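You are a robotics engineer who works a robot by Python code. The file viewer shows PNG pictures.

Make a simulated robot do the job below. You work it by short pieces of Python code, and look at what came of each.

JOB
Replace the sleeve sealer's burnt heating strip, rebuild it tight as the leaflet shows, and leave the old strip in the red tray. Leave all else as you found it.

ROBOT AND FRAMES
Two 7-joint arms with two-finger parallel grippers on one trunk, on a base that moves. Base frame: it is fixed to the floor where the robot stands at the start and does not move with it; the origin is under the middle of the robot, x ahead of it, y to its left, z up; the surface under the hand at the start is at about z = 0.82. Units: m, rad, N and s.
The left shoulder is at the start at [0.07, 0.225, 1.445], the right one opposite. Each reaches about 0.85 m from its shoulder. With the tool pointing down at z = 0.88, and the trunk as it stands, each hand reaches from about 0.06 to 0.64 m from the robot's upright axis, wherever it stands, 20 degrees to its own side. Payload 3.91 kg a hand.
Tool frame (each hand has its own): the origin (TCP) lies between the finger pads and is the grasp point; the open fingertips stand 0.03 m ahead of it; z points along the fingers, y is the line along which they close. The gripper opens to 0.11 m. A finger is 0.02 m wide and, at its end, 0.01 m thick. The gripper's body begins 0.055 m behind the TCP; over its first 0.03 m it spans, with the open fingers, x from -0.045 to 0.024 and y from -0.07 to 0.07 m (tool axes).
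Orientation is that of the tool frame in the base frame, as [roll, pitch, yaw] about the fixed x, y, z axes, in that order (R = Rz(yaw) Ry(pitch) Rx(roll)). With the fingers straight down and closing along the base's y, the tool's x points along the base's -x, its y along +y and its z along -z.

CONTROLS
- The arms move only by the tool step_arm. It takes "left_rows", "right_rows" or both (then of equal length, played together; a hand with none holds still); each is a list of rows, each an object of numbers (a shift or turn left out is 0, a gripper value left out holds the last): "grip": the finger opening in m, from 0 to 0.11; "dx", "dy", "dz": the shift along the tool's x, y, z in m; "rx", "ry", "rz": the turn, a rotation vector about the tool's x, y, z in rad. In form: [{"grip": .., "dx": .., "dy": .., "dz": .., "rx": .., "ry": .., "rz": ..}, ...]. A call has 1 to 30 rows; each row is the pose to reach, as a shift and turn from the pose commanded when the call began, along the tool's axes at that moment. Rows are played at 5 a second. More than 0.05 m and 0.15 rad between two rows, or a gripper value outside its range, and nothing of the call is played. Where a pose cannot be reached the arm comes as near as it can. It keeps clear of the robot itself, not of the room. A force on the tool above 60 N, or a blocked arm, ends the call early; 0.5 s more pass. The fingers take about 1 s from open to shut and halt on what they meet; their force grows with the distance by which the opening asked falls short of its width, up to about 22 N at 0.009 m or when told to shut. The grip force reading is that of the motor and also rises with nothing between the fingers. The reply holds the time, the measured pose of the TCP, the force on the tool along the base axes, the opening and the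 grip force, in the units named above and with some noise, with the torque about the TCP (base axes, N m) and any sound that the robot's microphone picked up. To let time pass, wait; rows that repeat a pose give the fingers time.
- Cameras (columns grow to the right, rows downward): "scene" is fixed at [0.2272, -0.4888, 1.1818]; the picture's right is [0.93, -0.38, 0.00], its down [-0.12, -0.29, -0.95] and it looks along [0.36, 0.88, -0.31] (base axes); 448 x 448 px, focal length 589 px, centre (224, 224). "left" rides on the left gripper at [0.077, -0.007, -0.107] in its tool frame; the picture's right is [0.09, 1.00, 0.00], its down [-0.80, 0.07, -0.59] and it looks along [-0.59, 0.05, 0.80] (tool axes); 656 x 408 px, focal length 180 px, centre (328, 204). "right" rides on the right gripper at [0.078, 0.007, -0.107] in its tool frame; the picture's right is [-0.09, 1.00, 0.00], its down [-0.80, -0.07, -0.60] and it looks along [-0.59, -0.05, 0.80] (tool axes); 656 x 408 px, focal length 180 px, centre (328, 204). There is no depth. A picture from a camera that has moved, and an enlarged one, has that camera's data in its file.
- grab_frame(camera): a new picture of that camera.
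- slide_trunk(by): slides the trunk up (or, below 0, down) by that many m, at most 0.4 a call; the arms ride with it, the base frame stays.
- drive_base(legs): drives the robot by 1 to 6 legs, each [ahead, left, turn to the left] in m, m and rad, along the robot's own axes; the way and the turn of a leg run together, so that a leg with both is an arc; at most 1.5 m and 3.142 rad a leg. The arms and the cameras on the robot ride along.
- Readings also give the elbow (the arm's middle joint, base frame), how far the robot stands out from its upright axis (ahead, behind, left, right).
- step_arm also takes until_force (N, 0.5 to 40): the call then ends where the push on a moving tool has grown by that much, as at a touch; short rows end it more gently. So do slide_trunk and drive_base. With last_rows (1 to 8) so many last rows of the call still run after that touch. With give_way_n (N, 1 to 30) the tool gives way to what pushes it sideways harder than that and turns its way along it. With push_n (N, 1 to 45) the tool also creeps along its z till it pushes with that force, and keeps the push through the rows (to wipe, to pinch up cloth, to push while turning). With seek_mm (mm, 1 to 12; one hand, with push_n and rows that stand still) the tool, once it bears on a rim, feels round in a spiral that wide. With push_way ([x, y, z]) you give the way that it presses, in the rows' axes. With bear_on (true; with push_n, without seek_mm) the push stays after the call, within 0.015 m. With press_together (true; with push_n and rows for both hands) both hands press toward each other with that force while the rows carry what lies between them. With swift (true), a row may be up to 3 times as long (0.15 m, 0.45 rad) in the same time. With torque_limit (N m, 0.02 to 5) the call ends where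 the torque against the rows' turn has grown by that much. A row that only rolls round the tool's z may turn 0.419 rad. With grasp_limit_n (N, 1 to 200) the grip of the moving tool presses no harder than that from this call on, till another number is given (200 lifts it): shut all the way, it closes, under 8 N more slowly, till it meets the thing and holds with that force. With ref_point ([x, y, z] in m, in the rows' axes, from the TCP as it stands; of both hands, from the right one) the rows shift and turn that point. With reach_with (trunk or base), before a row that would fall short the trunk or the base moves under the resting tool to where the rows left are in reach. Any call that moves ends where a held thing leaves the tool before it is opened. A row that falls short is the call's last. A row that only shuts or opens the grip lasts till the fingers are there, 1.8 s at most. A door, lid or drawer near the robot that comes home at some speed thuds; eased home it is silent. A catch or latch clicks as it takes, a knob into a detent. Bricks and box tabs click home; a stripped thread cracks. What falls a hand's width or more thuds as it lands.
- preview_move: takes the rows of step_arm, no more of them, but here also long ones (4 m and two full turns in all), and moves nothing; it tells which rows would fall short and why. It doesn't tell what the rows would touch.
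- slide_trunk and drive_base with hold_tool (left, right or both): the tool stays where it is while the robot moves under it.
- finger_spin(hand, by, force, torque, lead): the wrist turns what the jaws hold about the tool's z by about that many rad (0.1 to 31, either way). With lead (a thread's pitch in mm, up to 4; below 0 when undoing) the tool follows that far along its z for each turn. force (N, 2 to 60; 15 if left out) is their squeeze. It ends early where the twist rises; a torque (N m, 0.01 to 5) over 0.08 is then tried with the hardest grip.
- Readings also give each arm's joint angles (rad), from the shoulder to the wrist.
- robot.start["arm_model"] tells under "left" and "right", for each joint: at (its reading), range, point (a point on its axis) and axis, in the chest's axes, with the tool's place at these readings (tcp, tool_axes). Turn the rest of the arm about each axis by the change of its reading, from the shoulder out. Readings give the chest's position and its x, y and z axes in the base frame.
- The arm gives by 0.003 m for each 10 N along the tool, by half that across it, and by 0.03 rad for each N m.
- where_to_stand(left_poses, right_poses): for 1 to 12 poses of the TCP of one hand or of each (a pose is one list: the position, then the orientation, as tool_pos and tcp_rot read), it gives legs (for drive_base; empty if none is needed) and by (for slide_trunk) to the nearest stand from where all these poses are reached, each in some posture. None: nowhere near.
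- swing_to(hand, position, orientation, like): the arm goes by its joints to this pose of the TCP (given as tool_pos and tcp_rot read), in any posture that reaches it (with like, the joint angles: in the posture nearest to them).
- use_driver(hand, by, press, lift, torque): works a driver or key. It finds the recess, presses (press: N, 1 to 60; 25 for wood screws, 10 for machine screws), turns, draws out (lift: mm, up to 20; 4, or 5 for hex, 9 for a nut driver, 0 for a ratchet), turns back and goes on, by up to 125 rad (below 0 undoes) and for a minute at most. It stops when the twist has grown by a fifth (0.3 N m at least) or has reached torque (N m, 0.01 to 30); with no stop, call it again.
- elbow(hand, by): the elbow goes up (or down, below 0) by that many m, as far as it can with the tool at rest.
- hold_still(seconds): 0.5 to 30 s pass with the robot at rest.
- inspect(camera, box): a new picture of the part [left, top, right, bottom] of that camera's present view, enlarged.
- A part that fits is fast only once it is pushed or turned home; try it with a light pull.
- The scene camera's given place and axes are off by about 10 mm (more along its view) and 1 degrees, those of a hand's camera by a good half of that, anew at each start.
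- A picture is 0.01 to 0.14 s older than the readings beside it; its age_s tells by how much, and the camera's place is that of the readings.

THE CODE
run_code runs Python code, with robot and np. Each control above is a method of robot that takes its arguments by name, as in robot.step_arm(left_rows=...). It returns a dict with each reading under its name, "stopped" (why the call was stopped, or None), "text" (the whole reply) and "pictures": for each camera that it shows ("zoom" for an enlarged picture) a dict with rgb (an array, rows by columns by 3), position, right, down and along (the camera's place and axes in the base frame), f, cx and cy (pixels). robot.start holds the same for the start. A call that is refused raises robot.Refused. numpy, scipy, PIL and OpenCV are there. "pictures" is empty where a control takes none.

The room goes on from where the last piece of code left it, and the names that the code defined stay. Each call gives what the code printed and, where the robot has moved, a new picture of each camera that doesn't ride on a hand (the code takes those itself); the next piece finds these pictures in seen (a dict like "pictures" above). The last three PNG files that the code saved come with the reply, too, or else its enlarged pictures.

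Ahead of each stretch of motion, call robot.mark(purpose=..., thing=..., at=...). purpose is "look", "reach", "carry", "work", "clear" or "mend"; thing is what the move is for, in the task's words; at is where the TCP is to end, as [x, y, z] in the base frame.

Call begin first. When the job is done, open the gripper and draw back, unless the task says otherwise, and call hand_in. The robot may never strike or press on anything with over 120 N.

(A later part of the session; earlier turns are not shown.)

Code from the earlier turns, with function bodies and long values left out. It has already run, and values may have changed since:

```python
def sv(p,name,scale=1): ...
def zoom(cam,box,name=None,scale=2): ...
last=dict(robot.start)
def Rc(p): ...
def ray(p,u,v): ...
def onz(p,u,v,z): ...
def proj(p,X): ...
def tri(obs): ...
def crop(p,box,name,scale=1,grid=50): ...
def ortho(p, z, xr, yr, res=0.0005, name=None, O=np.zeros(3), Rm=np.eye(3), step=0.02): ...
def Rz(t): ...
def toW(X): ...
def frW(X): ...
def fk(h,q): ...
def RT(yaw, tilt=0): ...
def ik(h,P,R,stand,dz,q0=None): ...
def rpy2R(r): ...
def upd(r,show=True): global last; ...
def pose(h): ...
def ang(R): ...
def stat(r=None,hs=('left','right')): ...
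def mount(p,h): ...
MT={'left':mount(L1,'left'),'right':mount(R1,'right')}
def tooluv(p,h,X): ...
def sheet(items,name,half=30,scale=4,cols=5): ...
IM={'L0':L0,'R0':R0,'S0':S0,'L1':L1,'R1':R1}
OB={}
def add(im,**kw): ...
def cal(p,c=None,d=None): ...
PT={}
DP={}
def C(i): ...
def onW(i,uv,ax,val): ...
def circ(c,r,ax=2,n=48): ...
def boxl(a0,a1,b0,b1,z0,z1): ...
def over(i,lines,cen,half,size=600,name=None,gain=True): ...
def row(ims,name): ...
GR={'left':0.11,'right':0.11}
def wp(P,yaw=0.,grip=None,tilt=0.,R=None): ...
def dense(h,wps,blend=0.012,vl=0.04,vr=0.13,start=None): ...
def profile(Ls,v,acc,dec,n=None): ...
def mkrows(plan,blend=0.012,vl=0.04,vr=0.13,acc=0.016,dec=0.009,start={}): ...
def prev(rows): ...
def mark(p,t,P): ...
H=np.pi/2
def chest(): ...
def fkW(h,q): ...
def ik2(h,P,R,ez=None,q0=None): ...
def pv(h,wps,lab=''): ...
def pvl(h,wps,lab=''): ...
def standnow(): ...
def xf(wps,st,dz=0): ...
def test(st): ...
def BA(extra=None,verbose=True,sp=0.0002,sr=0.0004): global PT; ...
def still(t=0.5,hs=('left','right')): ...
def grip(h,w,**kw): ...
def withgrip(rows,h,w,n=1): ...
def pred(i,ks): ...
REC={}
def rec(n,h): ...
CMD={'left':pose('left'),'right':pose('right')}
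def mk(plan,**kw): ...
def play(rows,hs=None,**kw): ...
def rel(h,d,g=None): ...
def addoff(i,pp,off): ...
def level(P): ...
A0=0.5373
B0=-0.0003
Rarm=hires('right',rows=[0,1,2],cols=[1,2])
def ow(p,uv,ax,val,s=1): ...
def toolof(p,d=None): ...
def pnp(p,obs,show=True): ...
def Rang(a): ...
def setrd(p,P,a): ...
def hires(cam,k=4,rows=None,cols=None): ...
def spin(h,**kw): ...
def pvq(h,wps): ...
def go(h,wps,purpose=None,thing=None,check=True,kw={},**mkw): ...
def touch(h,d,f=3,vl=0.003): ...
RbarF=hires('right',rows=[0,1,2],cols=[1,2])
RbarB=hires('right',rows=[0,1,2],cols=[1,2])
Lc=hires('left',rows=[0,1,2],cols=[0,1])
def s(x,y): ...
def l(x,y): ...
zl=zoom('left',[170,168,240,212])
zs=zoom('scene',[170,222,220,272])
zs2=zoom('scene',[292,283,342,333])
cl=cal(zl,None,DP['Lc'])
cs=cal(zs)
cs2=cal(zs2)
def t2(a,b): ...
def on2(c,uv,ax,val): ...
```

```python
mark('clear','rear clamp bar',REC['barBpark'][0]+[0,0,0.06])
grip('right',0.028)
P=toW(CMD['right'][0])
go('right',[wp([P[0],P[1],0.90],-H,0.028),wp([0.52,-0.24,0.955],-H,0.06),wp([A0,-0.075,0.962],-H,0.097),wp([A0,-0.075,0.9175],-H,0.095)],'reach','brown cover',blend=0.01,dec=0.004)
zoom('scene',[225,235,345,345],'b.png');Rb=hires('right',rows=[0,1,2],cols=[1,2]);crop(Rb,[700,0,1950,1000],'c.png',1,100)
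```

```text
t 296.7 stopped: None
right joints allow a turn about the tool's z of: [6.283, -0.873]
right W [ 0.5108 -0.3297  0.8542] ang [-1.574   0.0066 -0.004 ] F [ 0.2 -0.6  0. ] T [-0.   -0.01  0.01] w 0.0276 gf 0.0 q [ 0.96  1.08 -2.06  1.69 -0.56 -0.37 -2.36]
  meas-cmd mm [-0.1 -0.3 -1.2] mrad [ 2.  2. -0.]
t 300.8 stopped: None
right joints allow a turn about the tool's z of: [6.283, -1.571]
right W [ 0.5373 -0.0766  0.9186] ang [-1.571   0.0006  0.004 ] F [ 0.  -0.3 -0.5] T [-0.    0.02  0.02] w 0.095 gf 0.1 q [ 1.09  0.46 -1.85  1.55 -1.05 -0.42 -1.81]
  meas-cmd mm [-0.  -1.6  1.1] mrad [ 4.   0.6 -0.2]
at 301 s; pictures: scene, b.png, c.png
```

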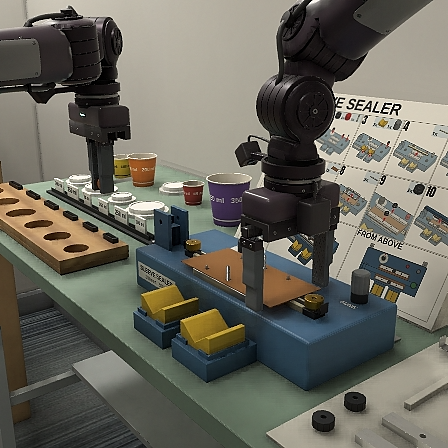

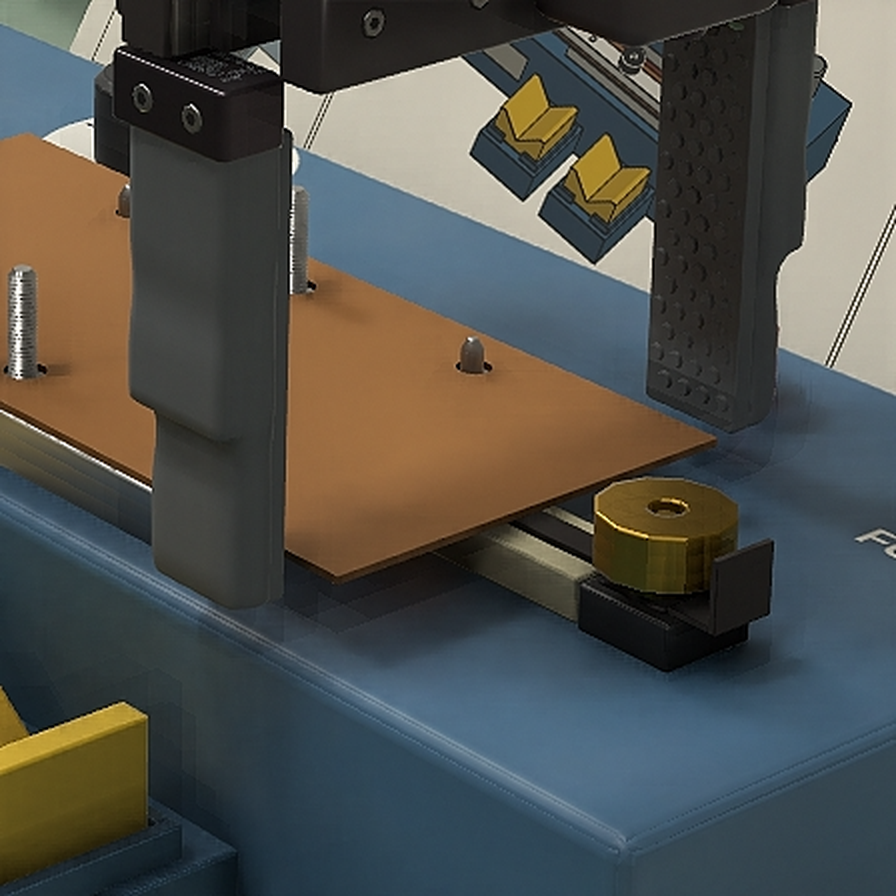

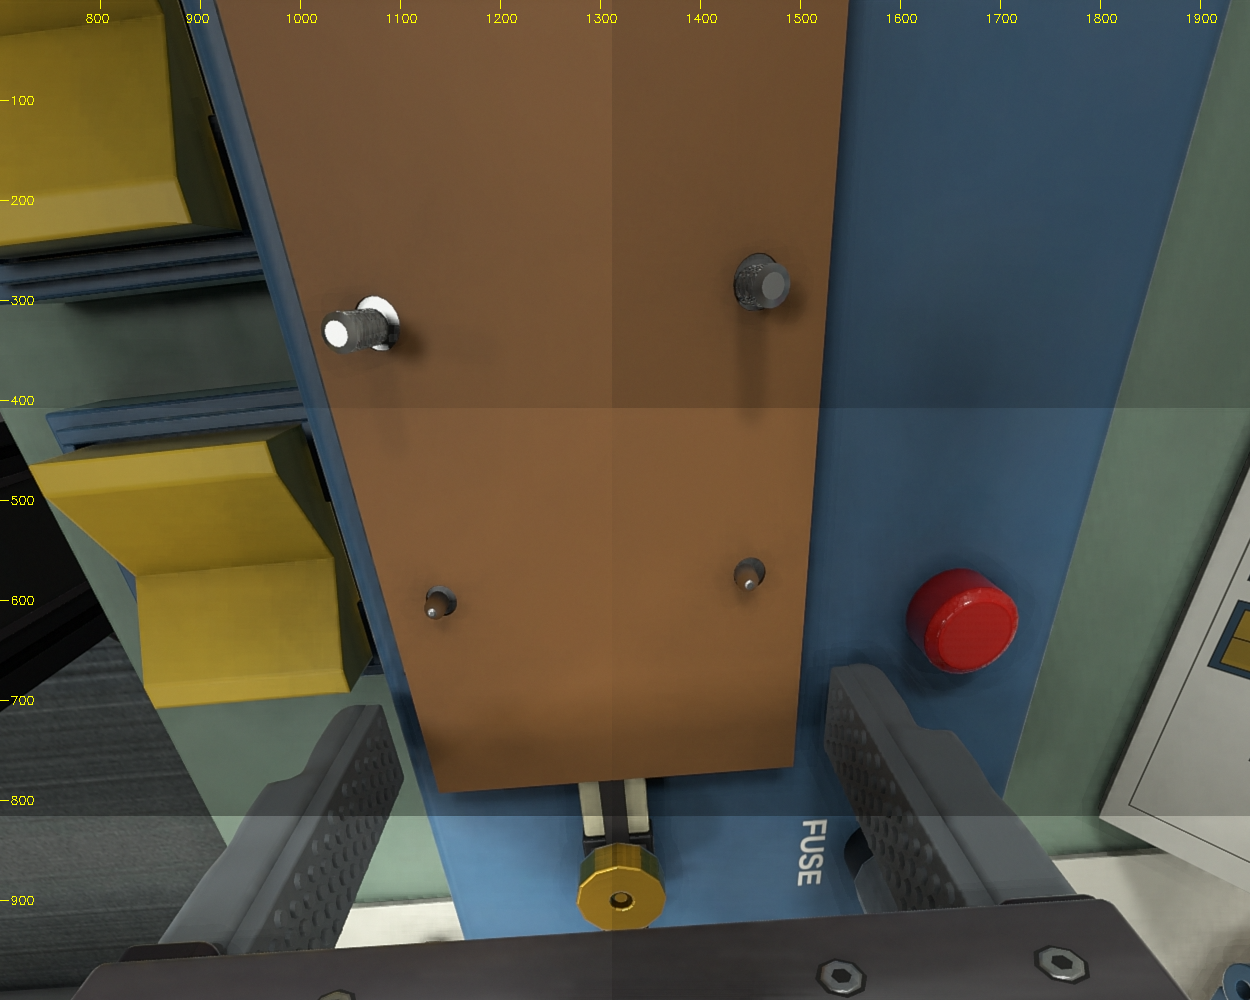

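```python
mark('work','brown cover',[A0,-0.075,0.945])
play({'right_rows':[dict(dz=0.0025,grip=0.09),dict(dz=0.0025,grip=0.089),dict(dz=0.0025,grip=0.0)]})
rec('cover','right');Rcov=hires('right',rows=[0,1,2],cols=[1,2]);Scov=zoom('scene',[225,235,345,345],'a.png')
if 0.078<last['right_grip_width']<0.085 and REC['cover'][0][2]<0.9178:
    r=play(mk({'right':[rel('right',[0,0,0.03])]},vl=0.005,acc=0.003,dec=0.004),until_force=8)
    zoom('scene',[170,200,345,345],'b.png');Rb=hires('right',rows=[0,1,2],cols=[1,2]);row([Rcov['rgb'][0:1000,950:1650],Rb['rgb'][0:1000,950:1650]],'c.png')
```

```text
t 302.5 stopped: None
right joints allow a turn about the tool's z of: [6.283, -1.571]
right W [ 0.537  -0.0767  0.9169] ang [-1.57   -0.0036  0.008 ] F [-0.4  0.6  1.7] T [ 0.06 -0.05 -0.02] w 0.0809 gf 21.6 q [ 1.09  0.46 -1.85  1.55 -1.04 -0.43 -1.82]
  meas-cmd mm [-0.3 -1.7  1.9] mrad [ 8.  -3.6  0.8]
rec cover [ 0.537  -0.0767  0.9169] [-1.57   -0.0036  0.008 ]
t 304.6 stopped: None
right joints allow a turn about the tool's z of: [5.061, -1.571]
right W [ 0.5372 -0.076   0.946 ] ang [-1.572  -0.0046  0.005 ] F [-0.4 -0.4 -0.3] T [-0.02  0.01 -0.01] w 0.0809 gf 22.2 q [ 1.13  0.49 -1.82  1.64 -1.12 -0.42 -1.75]
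  meas-cmd mm [-0.1 -1.   1. ] mrad [ 5.  -4.6 -1.2]
at 305 s; pictures: scene, a.png, b.png, c.png
```

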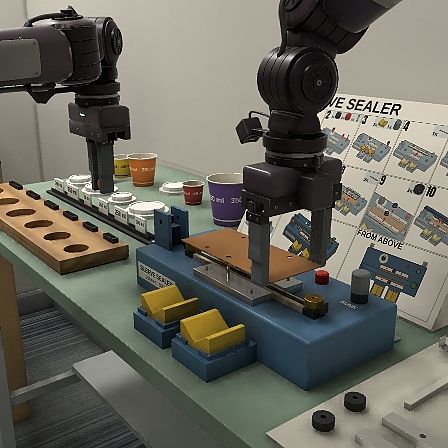

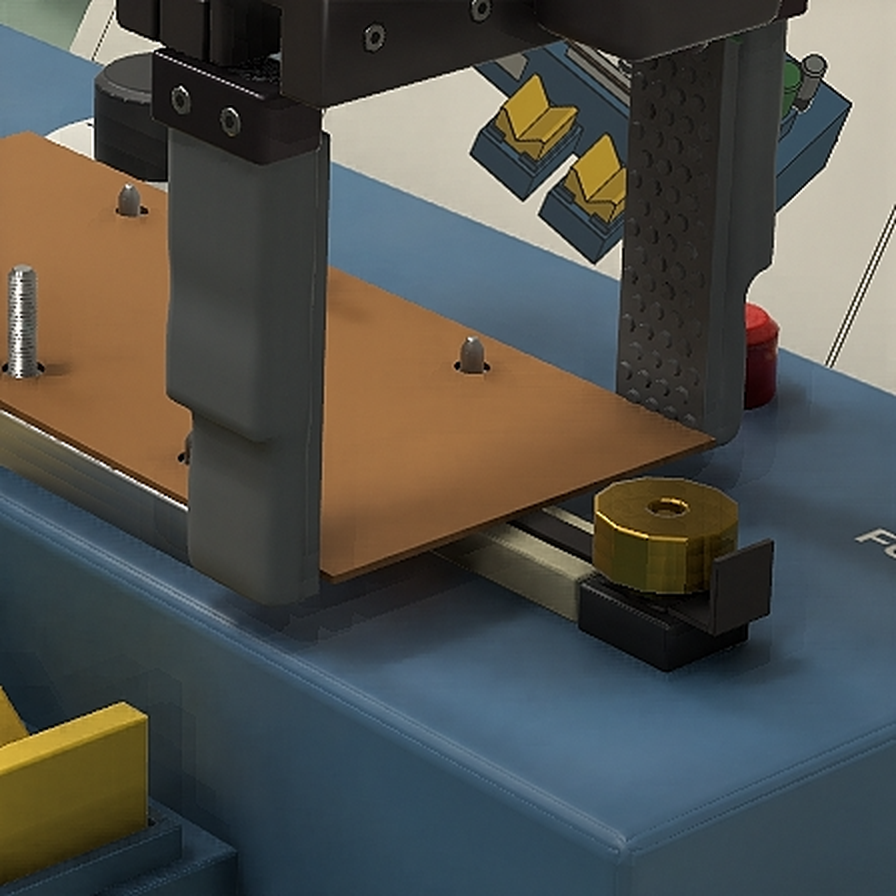

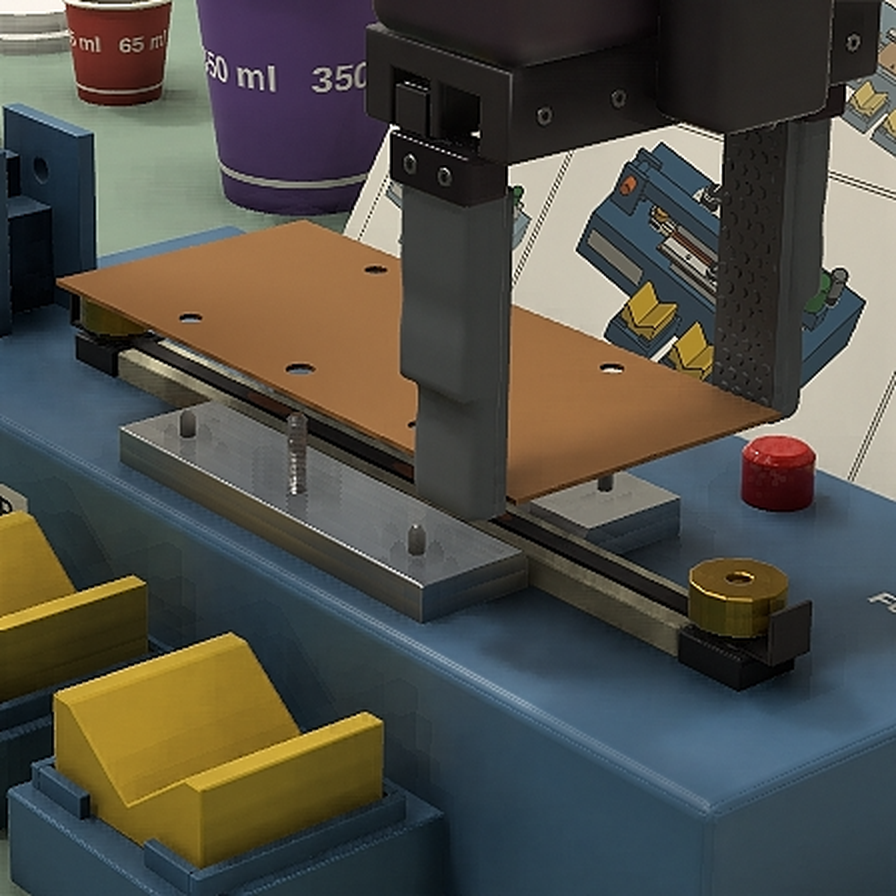

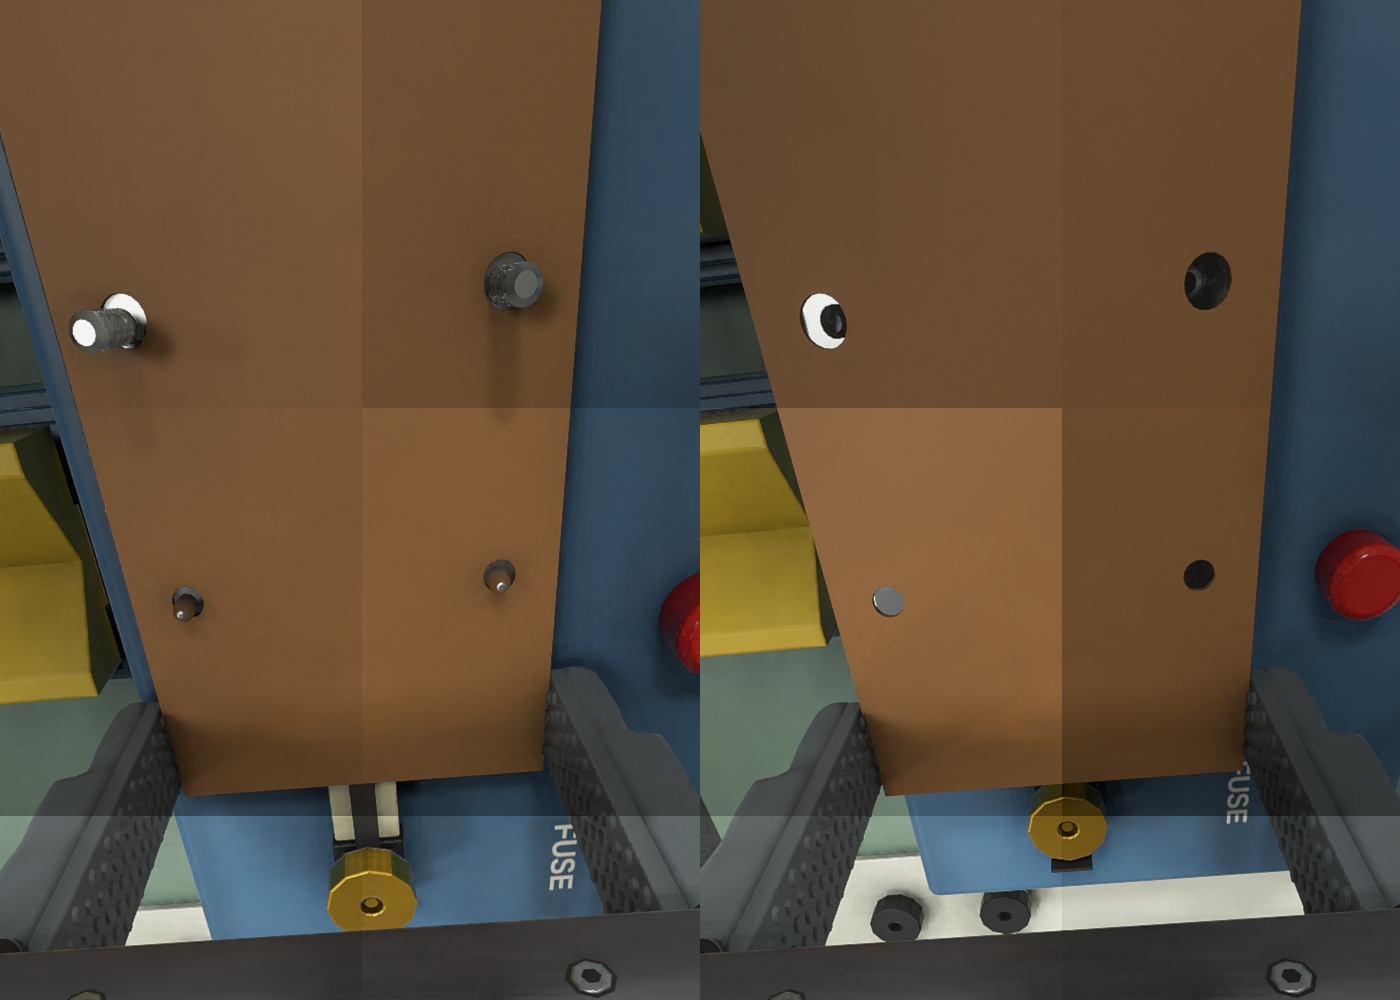

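```python
go('right',[wp([0.532,-0.12,0.962],-H),wp([0.54,-0.34,0.955],-H),wp([0.592,-0.388,0.905],-H),wp([0.592,-0.388,0.866],-H)],'carry','brown cover',blend=0.012,dec=0.006)
r=touch('right',[0,0,-0.013],f=2.5)
rec('coverpark','right');zoom('scene',[340,320,448,448],'a.png');Rcp=hires('right',rows=[0,1,2]);crop(Rcp,[500,0,2200,1000],'c.png',0.8,100)
Sd=hires('scene',rows=[1,2,3],cols=[1,2,3]);IM['Sd']=Sd;Ld=hires('left',rows=[0,1,2],cols=[0,1]);IM['Ld']=Ld;crop(Sd,[650,900,1400,1400],'b.png',1.8,50)
```

```text
t 308.1 stopped: None
right joints allow a turn about the tool's z of: [6.283, -0.524]
right W [ 0.5935 -0.3888  0.8645] ang [-1.569  -0.0046  0.005 ] F [-0.1 -0.3  0.2] T [ 0.01  0.05 -0.03] w 0.0809 gf 22.1 q [ 1.04  1.11 -2.03  1.48 -0.61 -0.15 -2.5 ]
  meas-cmd mm [ 1.5 -0.8 -1.5] mrad [ 5.  -4.6  1.8]
t 309.6 stopped: stopped in row 5 (right hand): the force on the tool changed by as much as was asked; the commanded pose now lies on the row's line, as far along as the tool got
right joints allow a turn about the tool's z of: [6.283, -0.698] | stopped in row 5 (right hand): the force on the tool changed by as much as was asked; the commanded pose now lies on the row's line, as far along as the tool got
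right W [ 0.5935 -0.3894  0.8589] ang [-1.569  -0.0046  0.005 ] F [ 0.4  0.1 -0.4] T [-0.03 -0.02  0.  ] w 0.0809 gf 22.2 q [ 1.03  1.1  -2.03  1.45 -0.6  -0.14 -2.5 ]
  meas-cmd mm [0. 0. 0.] mrad [0. 0. 0.]
rec coverpark [ 0.5935 -0.3894  0.8589] [-1.569  -0.0046  0.005 ]
at 310 s; pictures: scene, a.png, c.png, b.png
```

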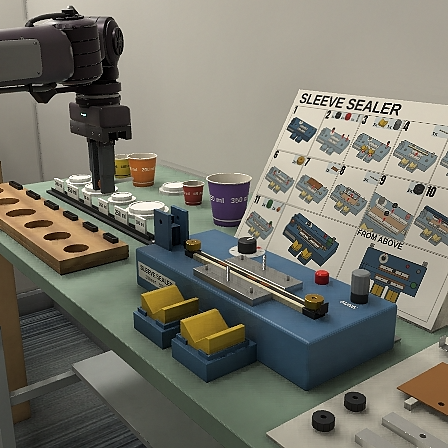

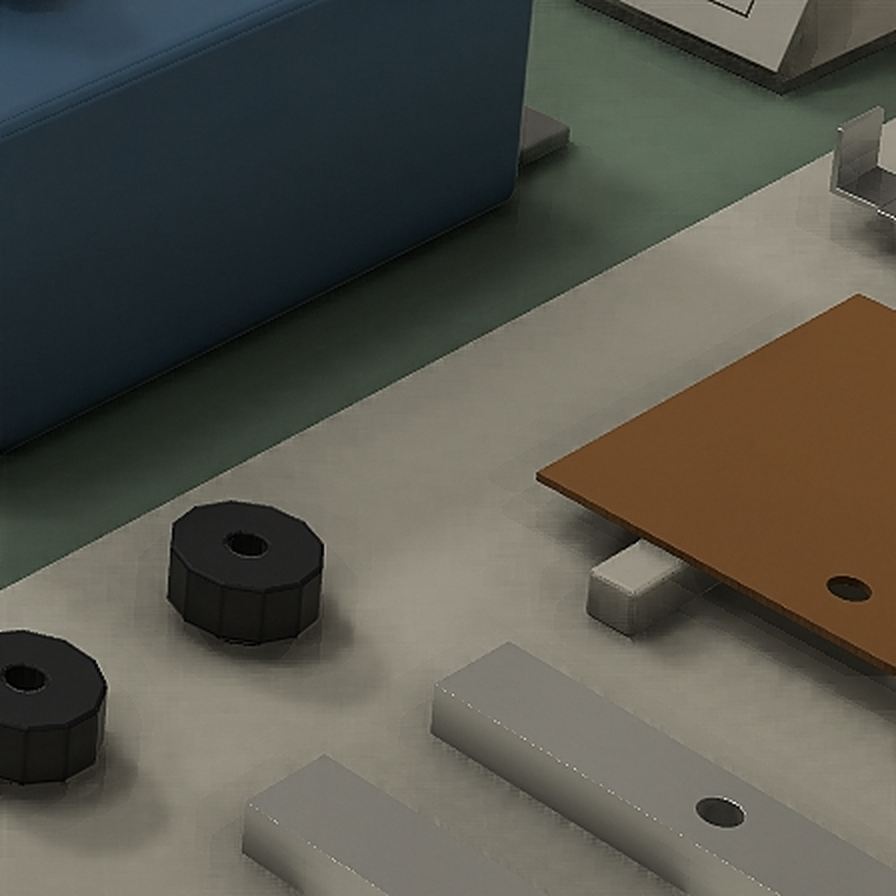

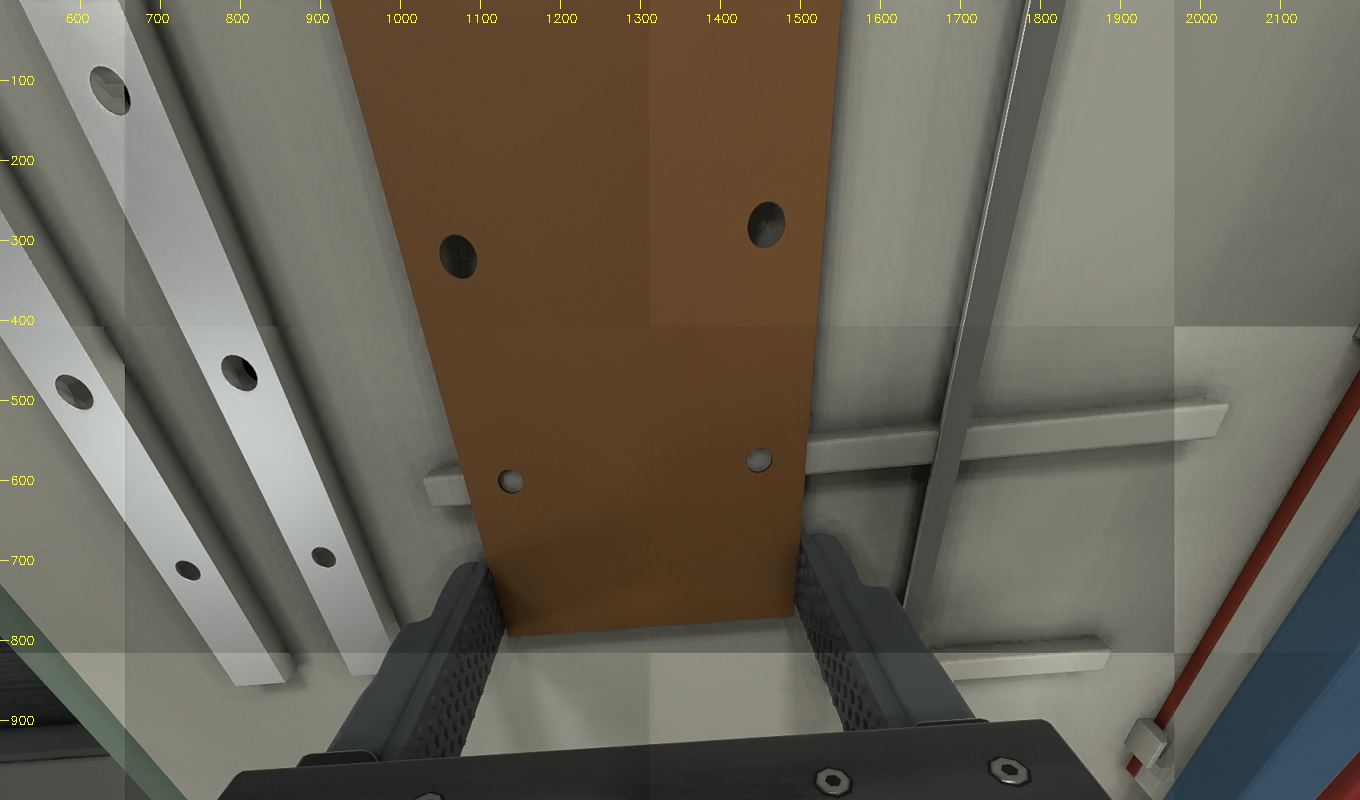

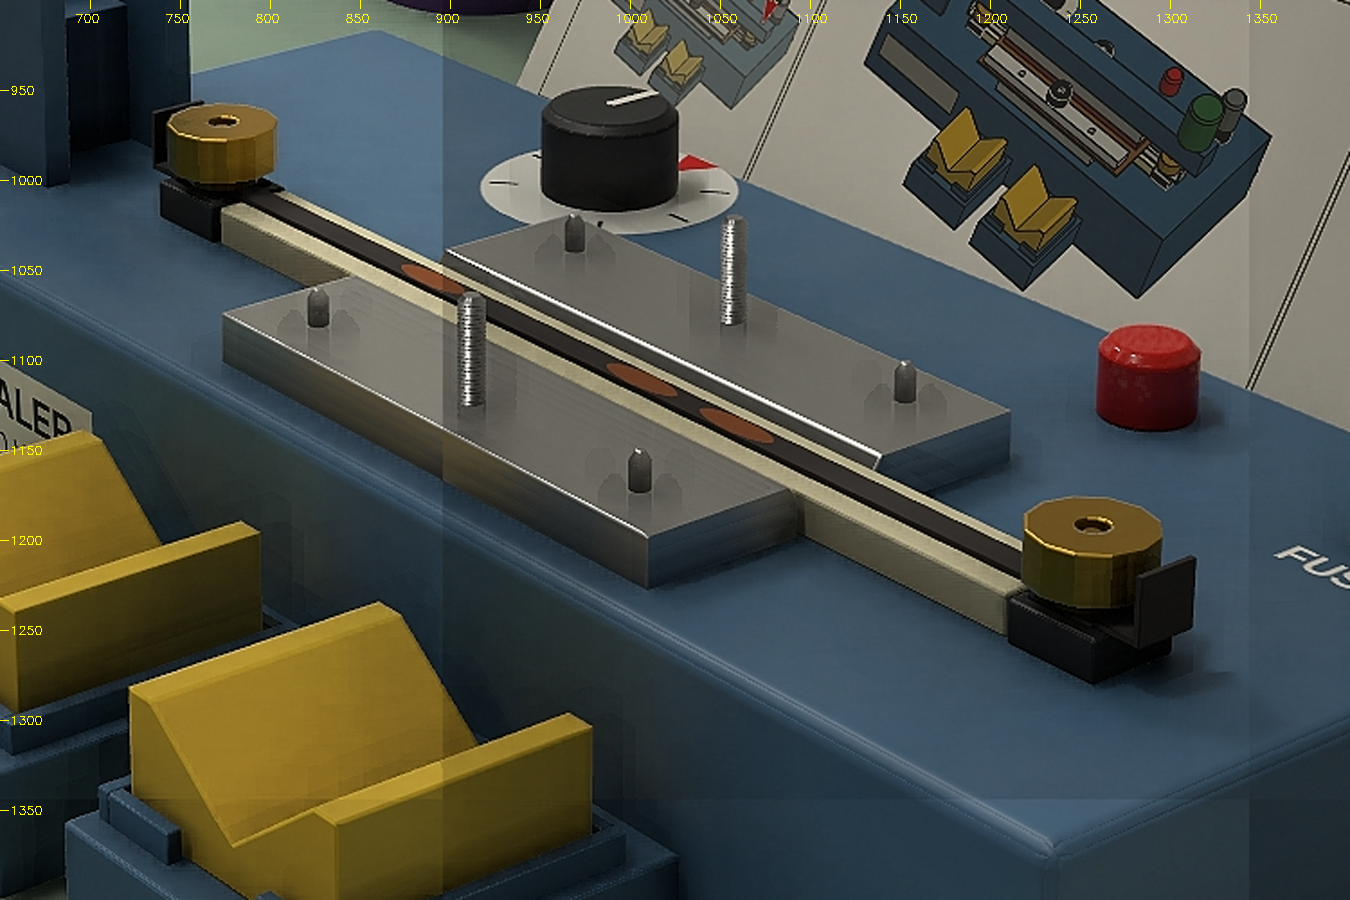

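```python
def clearance(th,d,w):
    # tab at -x side; finger boxes turned by th about nut axis
    T=np.array([[-r,y] for r in(.0152,.0162) for y in np.linspace(-.006,.006,25)]);c,s_=np.cos(th),np.sin(th)
    Q=T@np.array([[c,-s_],[s_,c]]);dx=np.maximum(np.abs(Q[:,0]-d)-.01,0);dy=np.maximum(np.abs(np.abs(Q[:,1])-(w/2+.0055))-.0055,0)
    return np.hypot(dx,dy).min()
for d in(0,.004,.0055): print(d,[round(clearance(th,d,w)*1000,1) for th in(.52,.65,.785,.9) for w in(.021,.029)])
BR=np.array([A0,B0-0.118,0]);BL=np.array([A0,B0+0.118,0]);DOFF=0.0055
def nutpose(N,side,th,z):
    # side=+1: tab toward -b (right nut); -1: left nut. th: yaw about the nut's axis from closing along a
    R=RT(-H+th);return (frW([N[0],N[1],z])+R[:,0]*DOFF*side,R)
def nwp(N,side,th,z,g=None): return (*nutpose(N,side,th,z),g)
mark('clear','brown cover',REC['coverpark'][0]+[0,0,0.05])
grip('right',0.093)
P=toW(CMD['right'][0])
go('right',[wp([P[0],P[1],0.90],-H,0.093),wp([0.55,-0.25,0.955],-H-0.3,0.05),nwp(BR,1,-0.75,0.958,0.032),nwp(BR,1,-0.75,0.938,0.032)],'reach','right brass nut',blend=0.008,dec=0.005)
Rn=hires('right',rows=[0,1,2],cols=[1,2]);crop(Rn,[700,0,1950,1000],'c.png',1,100)
row([over(Rn,[circ(BR+[0,0,0.9005],0.011),circ(BR+[0,0,0.9005],0.0028)]+boxl(A0-.006,A0+.006,BR[1]-.0162,BR[1]-.0152,0.8875,0.8993),BR+[0,0,0.9],0.03,700)],'a.png')
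```

```text
0 [np.float64(0.2), np.float64(1.6), np.float64(0.0), np.float64(0.0), np.float64(0.0), np.float64(0.0), np.float64(0.0), np.float64(0.0)]
0.004 [np.float64(4.2), np.float64(4.6), np.float64(2.5), np.float64(2.5), np.float64(0.5), np.float64(0.5), np.float64(0.0), np.float64(0.0)]
0.0055 [np.float64(5.7), np.float64(6.0), np.float64(4.0), np.float64(4.0), np.float64(2.0), np.float64(2.0), np.float64(0.2), np.float64(0.2)]
t 310.9 stopped: None
right joints allow a turn about the tool's z of: [6.283, -0.698]
right W [ 0.593  -0.3896  0.8604] ang [-1.572  -0.0006  0.002 ] F [1.5 0.3 0. ] T [-0.01 -0.01  0.02] w 0.093 gf 0.1 q [ 1.03  1.1  -2.03  1.46 -0.6  -0.14 -2.5 ]
  meas-cmd mm [-0.5 -0.2  1.5] mrad [-3.  4. -3.]
t 314.5 stopped: None
right joints allow a turn about the tool's z of: [4.363, -2.269]
right W [ 0.54   -0.1132  0.9398] ang [-2.317   0.0026  0.001 ] F [ 0.1  0.1 -1.2] T [ 0.01 -0.01 -0.01] w 0.0319 gf 0.2 q [ 1.06  0.61 -1.75  1.68 -1.12 -0.46 -1.1 ]
  meas-cmd mm [-1.1  1.1  1.8] mrad [1.  2.6 3.8]
at 315 s; pictures: scene, c.png, a.png
```

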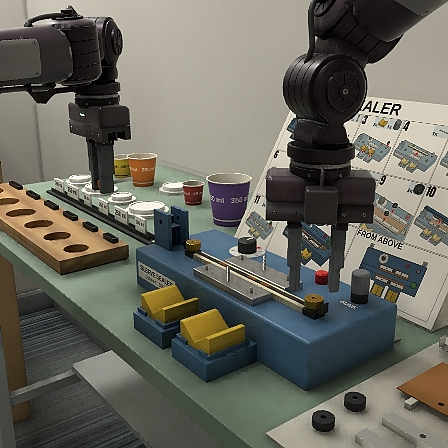

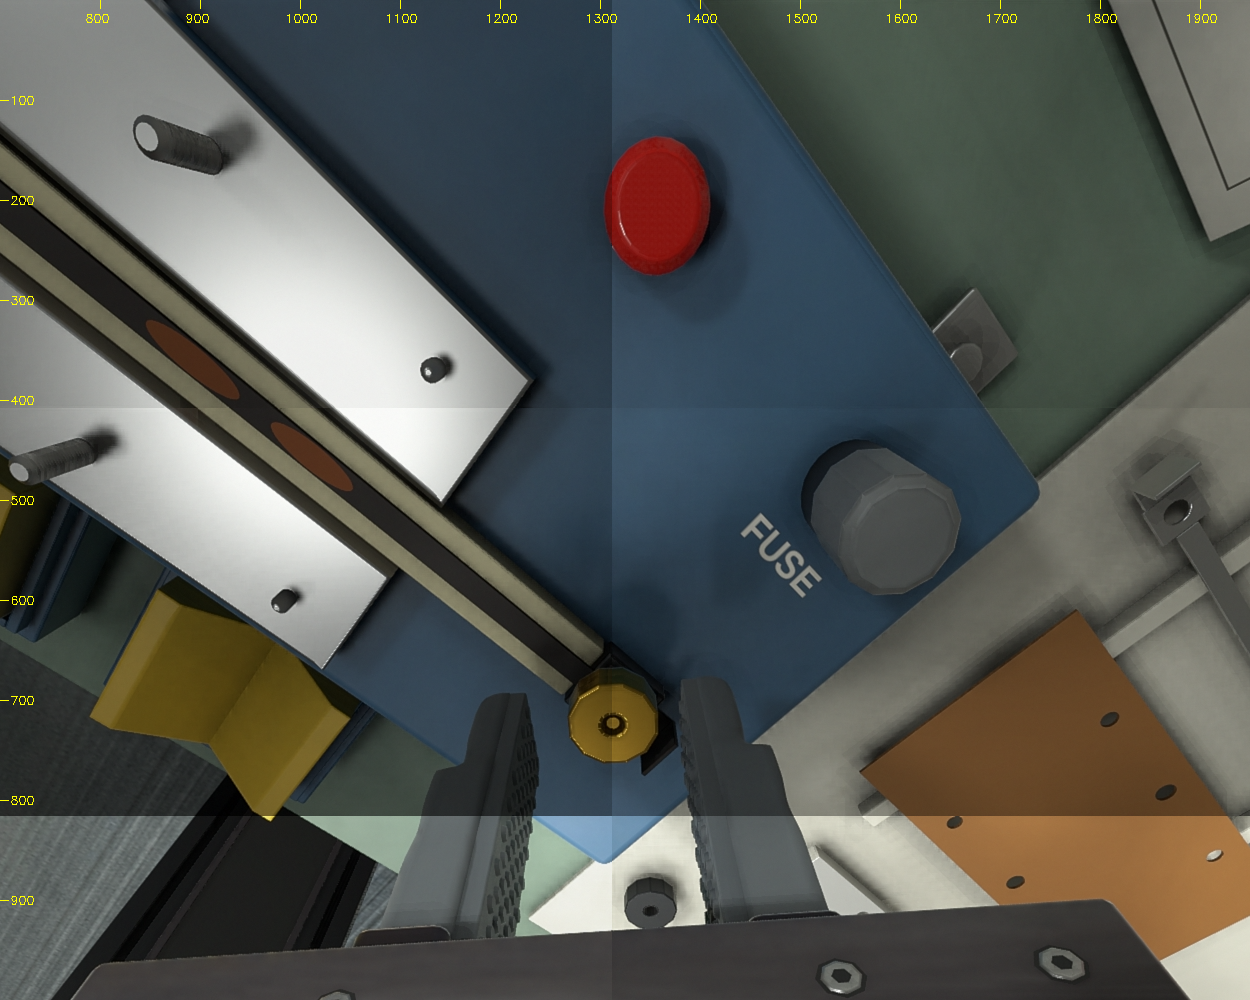

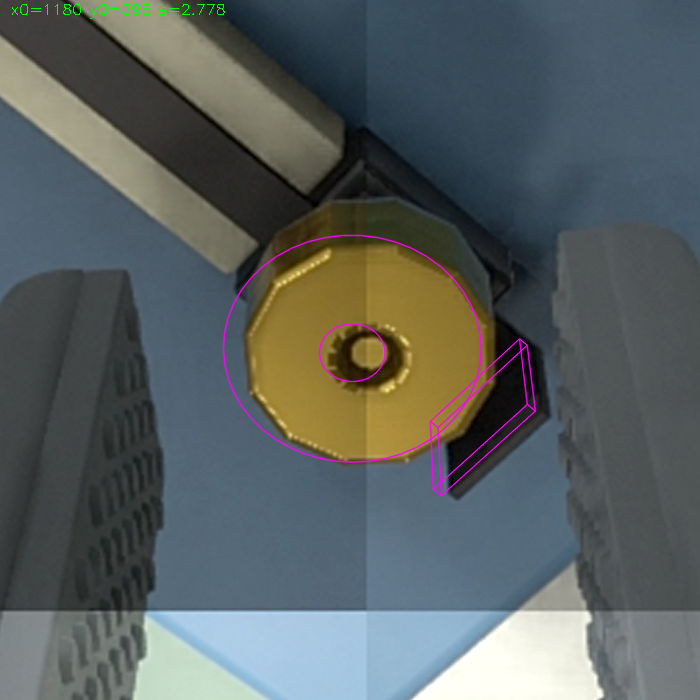

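```python
def camtool(p):
    t,R=MT[p['cam']];return cal(dict(position=t,right=R[:,0],down=R[:,1],along=R[:,2],f=p['f'],cx=p['cx'],cy=p['cy'],cam=p['cam']))
def intool(p,uv,zt): return onz(camtool(p),uv[0],uv[1],zt)
uv=(1180+370/2.778,598+355/2.778)
X=intool(Rn,uv,0.9398-0.9005);print('tool',X,'W by reading',toW(Rn['tp']+Rn['tR']@X),'by cam',onW(Rn,uv,2,0.9005))
PT.update(studF=np.array([A0-.03,B0,.9088]),studB=np.array([A0+.03,B0,.9088]),pinFR=np.array([A0-.03,B0-.045,.896]),pinBR=np.array([A0+.03,B0-.045,.896]),pinFL=np.array([A0-.03,B0+.045,.896]),pinBL=np.array([A0+.03,B0+.045,.896]),brassR=BR+[0,0,.9005],brassL=BL+[0,0,.9005])
d=pnp(Rn,[('studB',(847,135)),('studF',(719,472)),('pinBR',(1129,371)),('pinFR',(978,603)),('brassR',uv),('leafR',(1910,241))])
print(toW(toolof(Rn)[0]),toW(Rn['tp']))
```

```text
tool [-0.0054  0.0009  0.0393] W by reading [ 0.5369 -0.1177  0.9005] by cam [ 0.5378 -0.1199  0.9005]
true [ 0.5401 -0.114   0.9397] [-2.3157 -0.0011  0.0031] true-reading mm [-0.9  1.5 -0.2] rms px 1.66
[ 0.5409 -0.1155  0.94  ] [ 0.54   -0.1132  0.9398]
at 315 s; pictures: none, as the robot has not moved
```

```python
def rebase(p):
    if p['cam']=='scene' or 'tp' not in p: return p
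    t,R=MT[p['cam']];p['position']=p['tp']+p['tR']@t;p['right'],p['down'],p['along']=(p['tR']@R).T;return p
_h2=hires
def hires(cam,k=4,rows=None,cols=None): return rebase(_h2(cam,k,rows,cols))
IM['Rn']=Rn;add('Rn',studB=(847,135),studF=(719,472),brassR=uv,leafR=(1910,241))
IM['Rcov']=Rcov;add('Rcov',studF=(950+84,332),studB=(950+525,285),covFR=(950+184,796),covBR=(950+544,770),brassR=(950+372,906))
for p in list(IM.values())+[Rarm,RbarF,RbarB,Rcp]: rebase(p)
for k in[k for k in OB if k[1].startswith('pin') or k[1] in('plFLb','barBLb','screwbd')]: del OB[k]
DP.clear()
BA(level,verbose=['nutF','nutB','chkL','chkR','covFL','covFR','board','brassL','brassR','studF','studB','holeFL'],sp=0.0003,sr=0.0008)
for k,v in DP.items(): print(k,np.round(toW(v[:3])*1000,1),np.round(toW(v[3:])*1000,1))
```

```text
cost 77.0504090546598 finger [0.0097 0.0301 0.0007]
{'left': array([-0.0031,  0.0009, -0.0005,  0.0074, -0.0033,  0.0041]), 'right': array([ 0.0019,  0.0011, -0.0037, -0.0003,  0.0007,  0.0006]), 'scene': array([-0.0017,  0.0014, -0.0023,  0.0025,  0.0061,  0.0008])}
{('L0', 'V2'): array([-0.2, -2.1]), ('R0', 'V2'): array([3.3, 1.1]), ('Lc', 'covFL'): array([-2., -4.])}
board [ 0.407  -0.1857  0.8212] [0.3 0.4 0.8]
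brassL [0.5369 0.1181 0.9   ] [0.5 0.4 0.8]
brassR [ 0.5368 -0.1183  0.9001] [0.3 0.4 0.7]
chkL [0.519  0.1953 0.9335] [0.3 0.2 0.6]
chkR [0.519  0.1557 0.9335] [0.2 0.2 0.6]
covFL [0.4958 0.0903 0.8891] [0.2 0.2 0.6]
covFR [ 0.4956 -0.0898  0.8891] [0.2 0.3 0.6]
holeFL [0.5068 0.0453 0.8976] [0.2 0.2 0.6]
nutB [0.5668 0.0002 0.9094] [0.2 0.2 0.7]
nutF [0.5067 0.0003 0.9095] [0.2 0.2 0.6]
studB [0.5668 0.0002 0.908 ] [0.2 0.2 0.7]
studF [0.5063 0.0002 0.908 ] [0.3 0.2 0.7]
L0 [-0.  -0.1  0.1] [-0.3  0.1 -0.8]
R0 [-0.1 -0.1 -0.1] [-0.2  0.2 -0. ]
L1 [-0.2  0.1 -0.2] [ 0.7  0.5 -0.5]
R1 [ 0.5  0.1 -0. ] [ 0.1 -0.5 -2. ]
L2 [ 1.3  0.  -0.3] [ 0.4 -0.5  1.5]
R2 [-0.3  0.5  0.1] [0.4 0.2 0.6]
L3 [-0.4 -0.7  0.3] [-0.6  0.2 -0.5]
R3 [ 0.2  0.1 -0. ] [ 0.2 -0.2  0.2]
R5 [-0.1 -0.1  0.2] [-0.3  0.1 -0.4]
Lc [-0.1 -0.1  0.1] [-0.4  0.1  0.3]
Rn [-0.1 -0.3 -0. ] [-0.2  0.1  0.5]
Rcov [ 0.   0.1 -0.2] [ 0.3 -0.1  0.2]
at 315 s; pictures: none, as the robot has not moved
```

```python
A0=0.5368;B0=0.0001;BR=np.array([A0,B0-0.118,0]);BL=np.array([A0,B0+0.118,0])
go('right',[nwp(BR,1,-0.75,0.9215,0.030)],'reach','right brass nut',dec=0.003,kw=dict(until_force=6))
zoom('scene',[275,260,350,335],'a.png')
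if not last['stopped']:
    mark('work','right brass nut',toW(CMD['right'][0]))
    grip('right',0.0);still(0.5,['right'])
    ref=[-DOFF,0,0]
    r=robot.step_arm(right_rows=[dict(rz=-0.02*i) for i in range(1,9)],ref_point=ref,torque_limit=0.15);upd(r,False);stat(r,['right'])
    still(0.5,['right']);zoom('right',[275,145,385,213],'b.png')
```

```text
t 315.9 stopped: None
right joints allow a turn about the tool's z of: [4.538, -2.269]
right W [ 0.5407 -0.1127  0.9234] ang [-2.317   0.0033  0.0003] F [ 0.4 -0.9 -0.5] T [ 0.02  0.01 -0.01] w 0.0304 gf 0.0 q [ 1.03  0.59 -1.77  1.63 -1.08 -0.46 -1.14]
  meas-cmd mm [0.2 1.2 1.9] mrad [0.3 3.3 3.8]
t 316.9 stopped: None
right joints allow a turn about the tool's z of: [4.538, -2.269]
right W [ 0.5406 -0.1136  0.9242] ang [-2.317   0.0033  0.0003] F [ 0.2 -0.1  0.5] T [0.   0.05 0.03] w 0.0206 gf 21.6 q [ 1.03  0.6  -1.77  1.63 -1.08 -0.46 -1.14]
  meas-cmd mm [0.1 0.3 2.7] mrad [0.3 3.3 3.8]
t 317.4 stopped: None
right W [ 0.5406 -0.1136  0.9242] ang [-2.316   0.0054  0.0009] F [ 0.4 -0.6 -0.3] T [-0.03  0.03  0.05] w 0.0206 gf 22.3 q [ 1.03  0.6  -1.77  1.63 -1.08 -0.46 -1.14]
t 320.1 stopped: None
right joints allow a turn about the tool's z of: [4.712, -2.094]
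right W [ 0.5402 -0.1131  0.9225] ang [-2.167   0.0001 -0.0012] F [ 3.3 -0.6 -0.7] T [ 0.07 -0.03 -0.05] w 0.0206 gf 22.0 q [ 1.06  0.59 -1.8   1.63 -1.07 -0.46 -1.27]
t 320.6 stopped: None
right W [ 0.5402 -0.1131  0.9225] ang [-2.165   0.0001 -0.0012] F [ 4.2 -0.9 -0.2] T [-0.01 -0.01 -0.01] w 0.0206 gf 21.9 q [ 1.06  0.59 -1.8   1.63 -1.07 -0.46 -1.27]
at 321 s; pictures: scene, a.png, b.png
```

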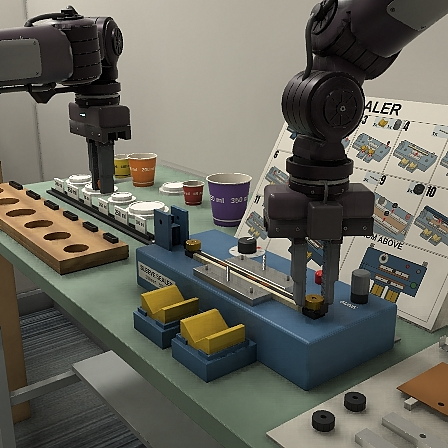

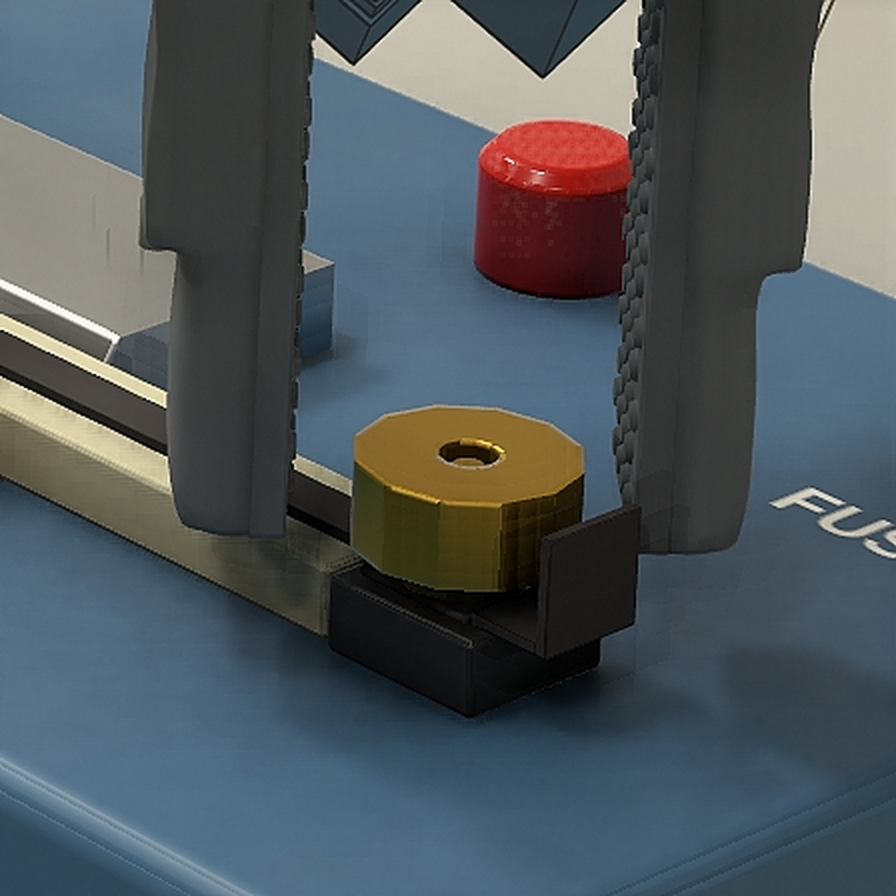

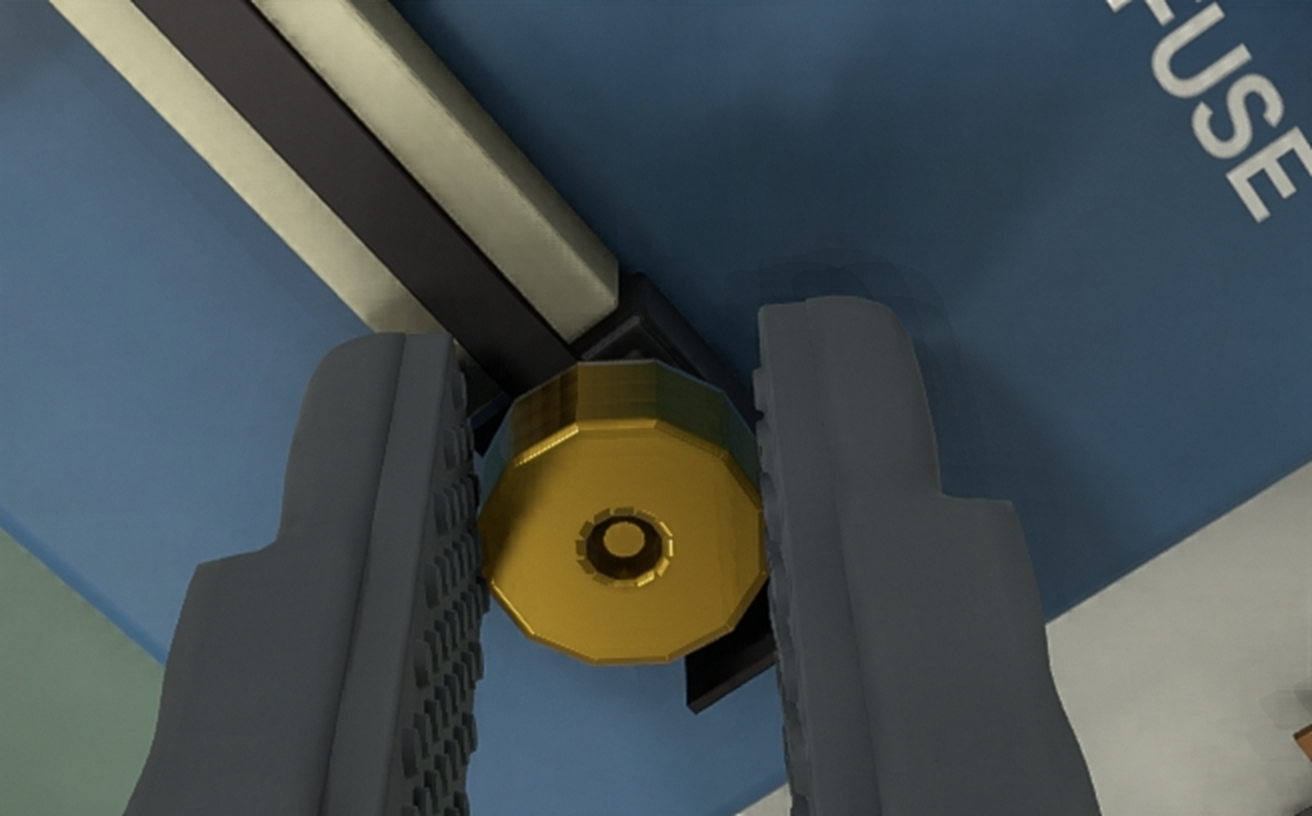

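```python
ST=dict(th=-0.59,z=0.9215,turned=0.16)
CMD['right']=nutpose(BR,1,ST['th'],ST['z'])
HS=0.785
def arc(a,b,step=0.4):
    n=int(np.ceil(abs(b-a)/step*1.25));u=np.arange(1,n+1)/n
    u=0.5*u+0.5*(3*u**2-2*u**3)
    return a+(b-a)*u
def strokes(N,side,seq,lead=0.0008,gc=0.012,go_=0.030,**kw):
    # seq: list of ('close'|'open'|'turn'|'back', angle)
    th0,z0=ST['th'],ST['z'];th,z=th0,z0;rows=[];g=GR['right'];tot=0
    for op,val in seq:
        if op in('close','open'):
            g=(gc if val is None else val) if op=='close' else go_;rows.append(dict(rz=-(th-th0),dz=-(z-z0),grip=g))
        else:
            for t in arc(th,val):
                if op=='turn': z+=(t-th)*lead/(2*np.pi);tot+=t-th
                th=t;rows.append(dict(rz=-(th-th0),dz=-(z-z0),grip=g))
    rows=[{k:round(float(v),6) for k,v in r.items()} for r in rows]
    r=robot.step_arm(right_rows=rows,ref_point=[-DOFF*side,0,0],**kw);upd(r,False)
    if r['stopped']:
        ST['th']=ang(pose('right')[1])[0]+H;GR['right']=None
    else:
        ST.update(th=th,z=z,turned=ST['turned']+tot);GR['right']=g
    CMD['right']=nutpose(N,side,ST['th'],ST['z'])
    stat(r,['right']);print('   ',len(rows),'rows',{k:round(v,4) for k,v in ST.items()},'meas-cmd',np.round(toW(pose('right')[0]-CMD['right'][0])*1000,1))
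    return r
try:
    r=strokes(BR,1,[('turn',HS),('open',None),('back',-HS),('close',None),('turn',HS)])
except robot.Refused as e: print('refused',e)
zoom('scene',[275,260,350,335],'a.png');zoom('right',[275,145,385,213],'b.png')
```

```text
refused row 9 steps farther than a row can; nothing moved
at 321 s; pictures: scene, a.png, b.png
```

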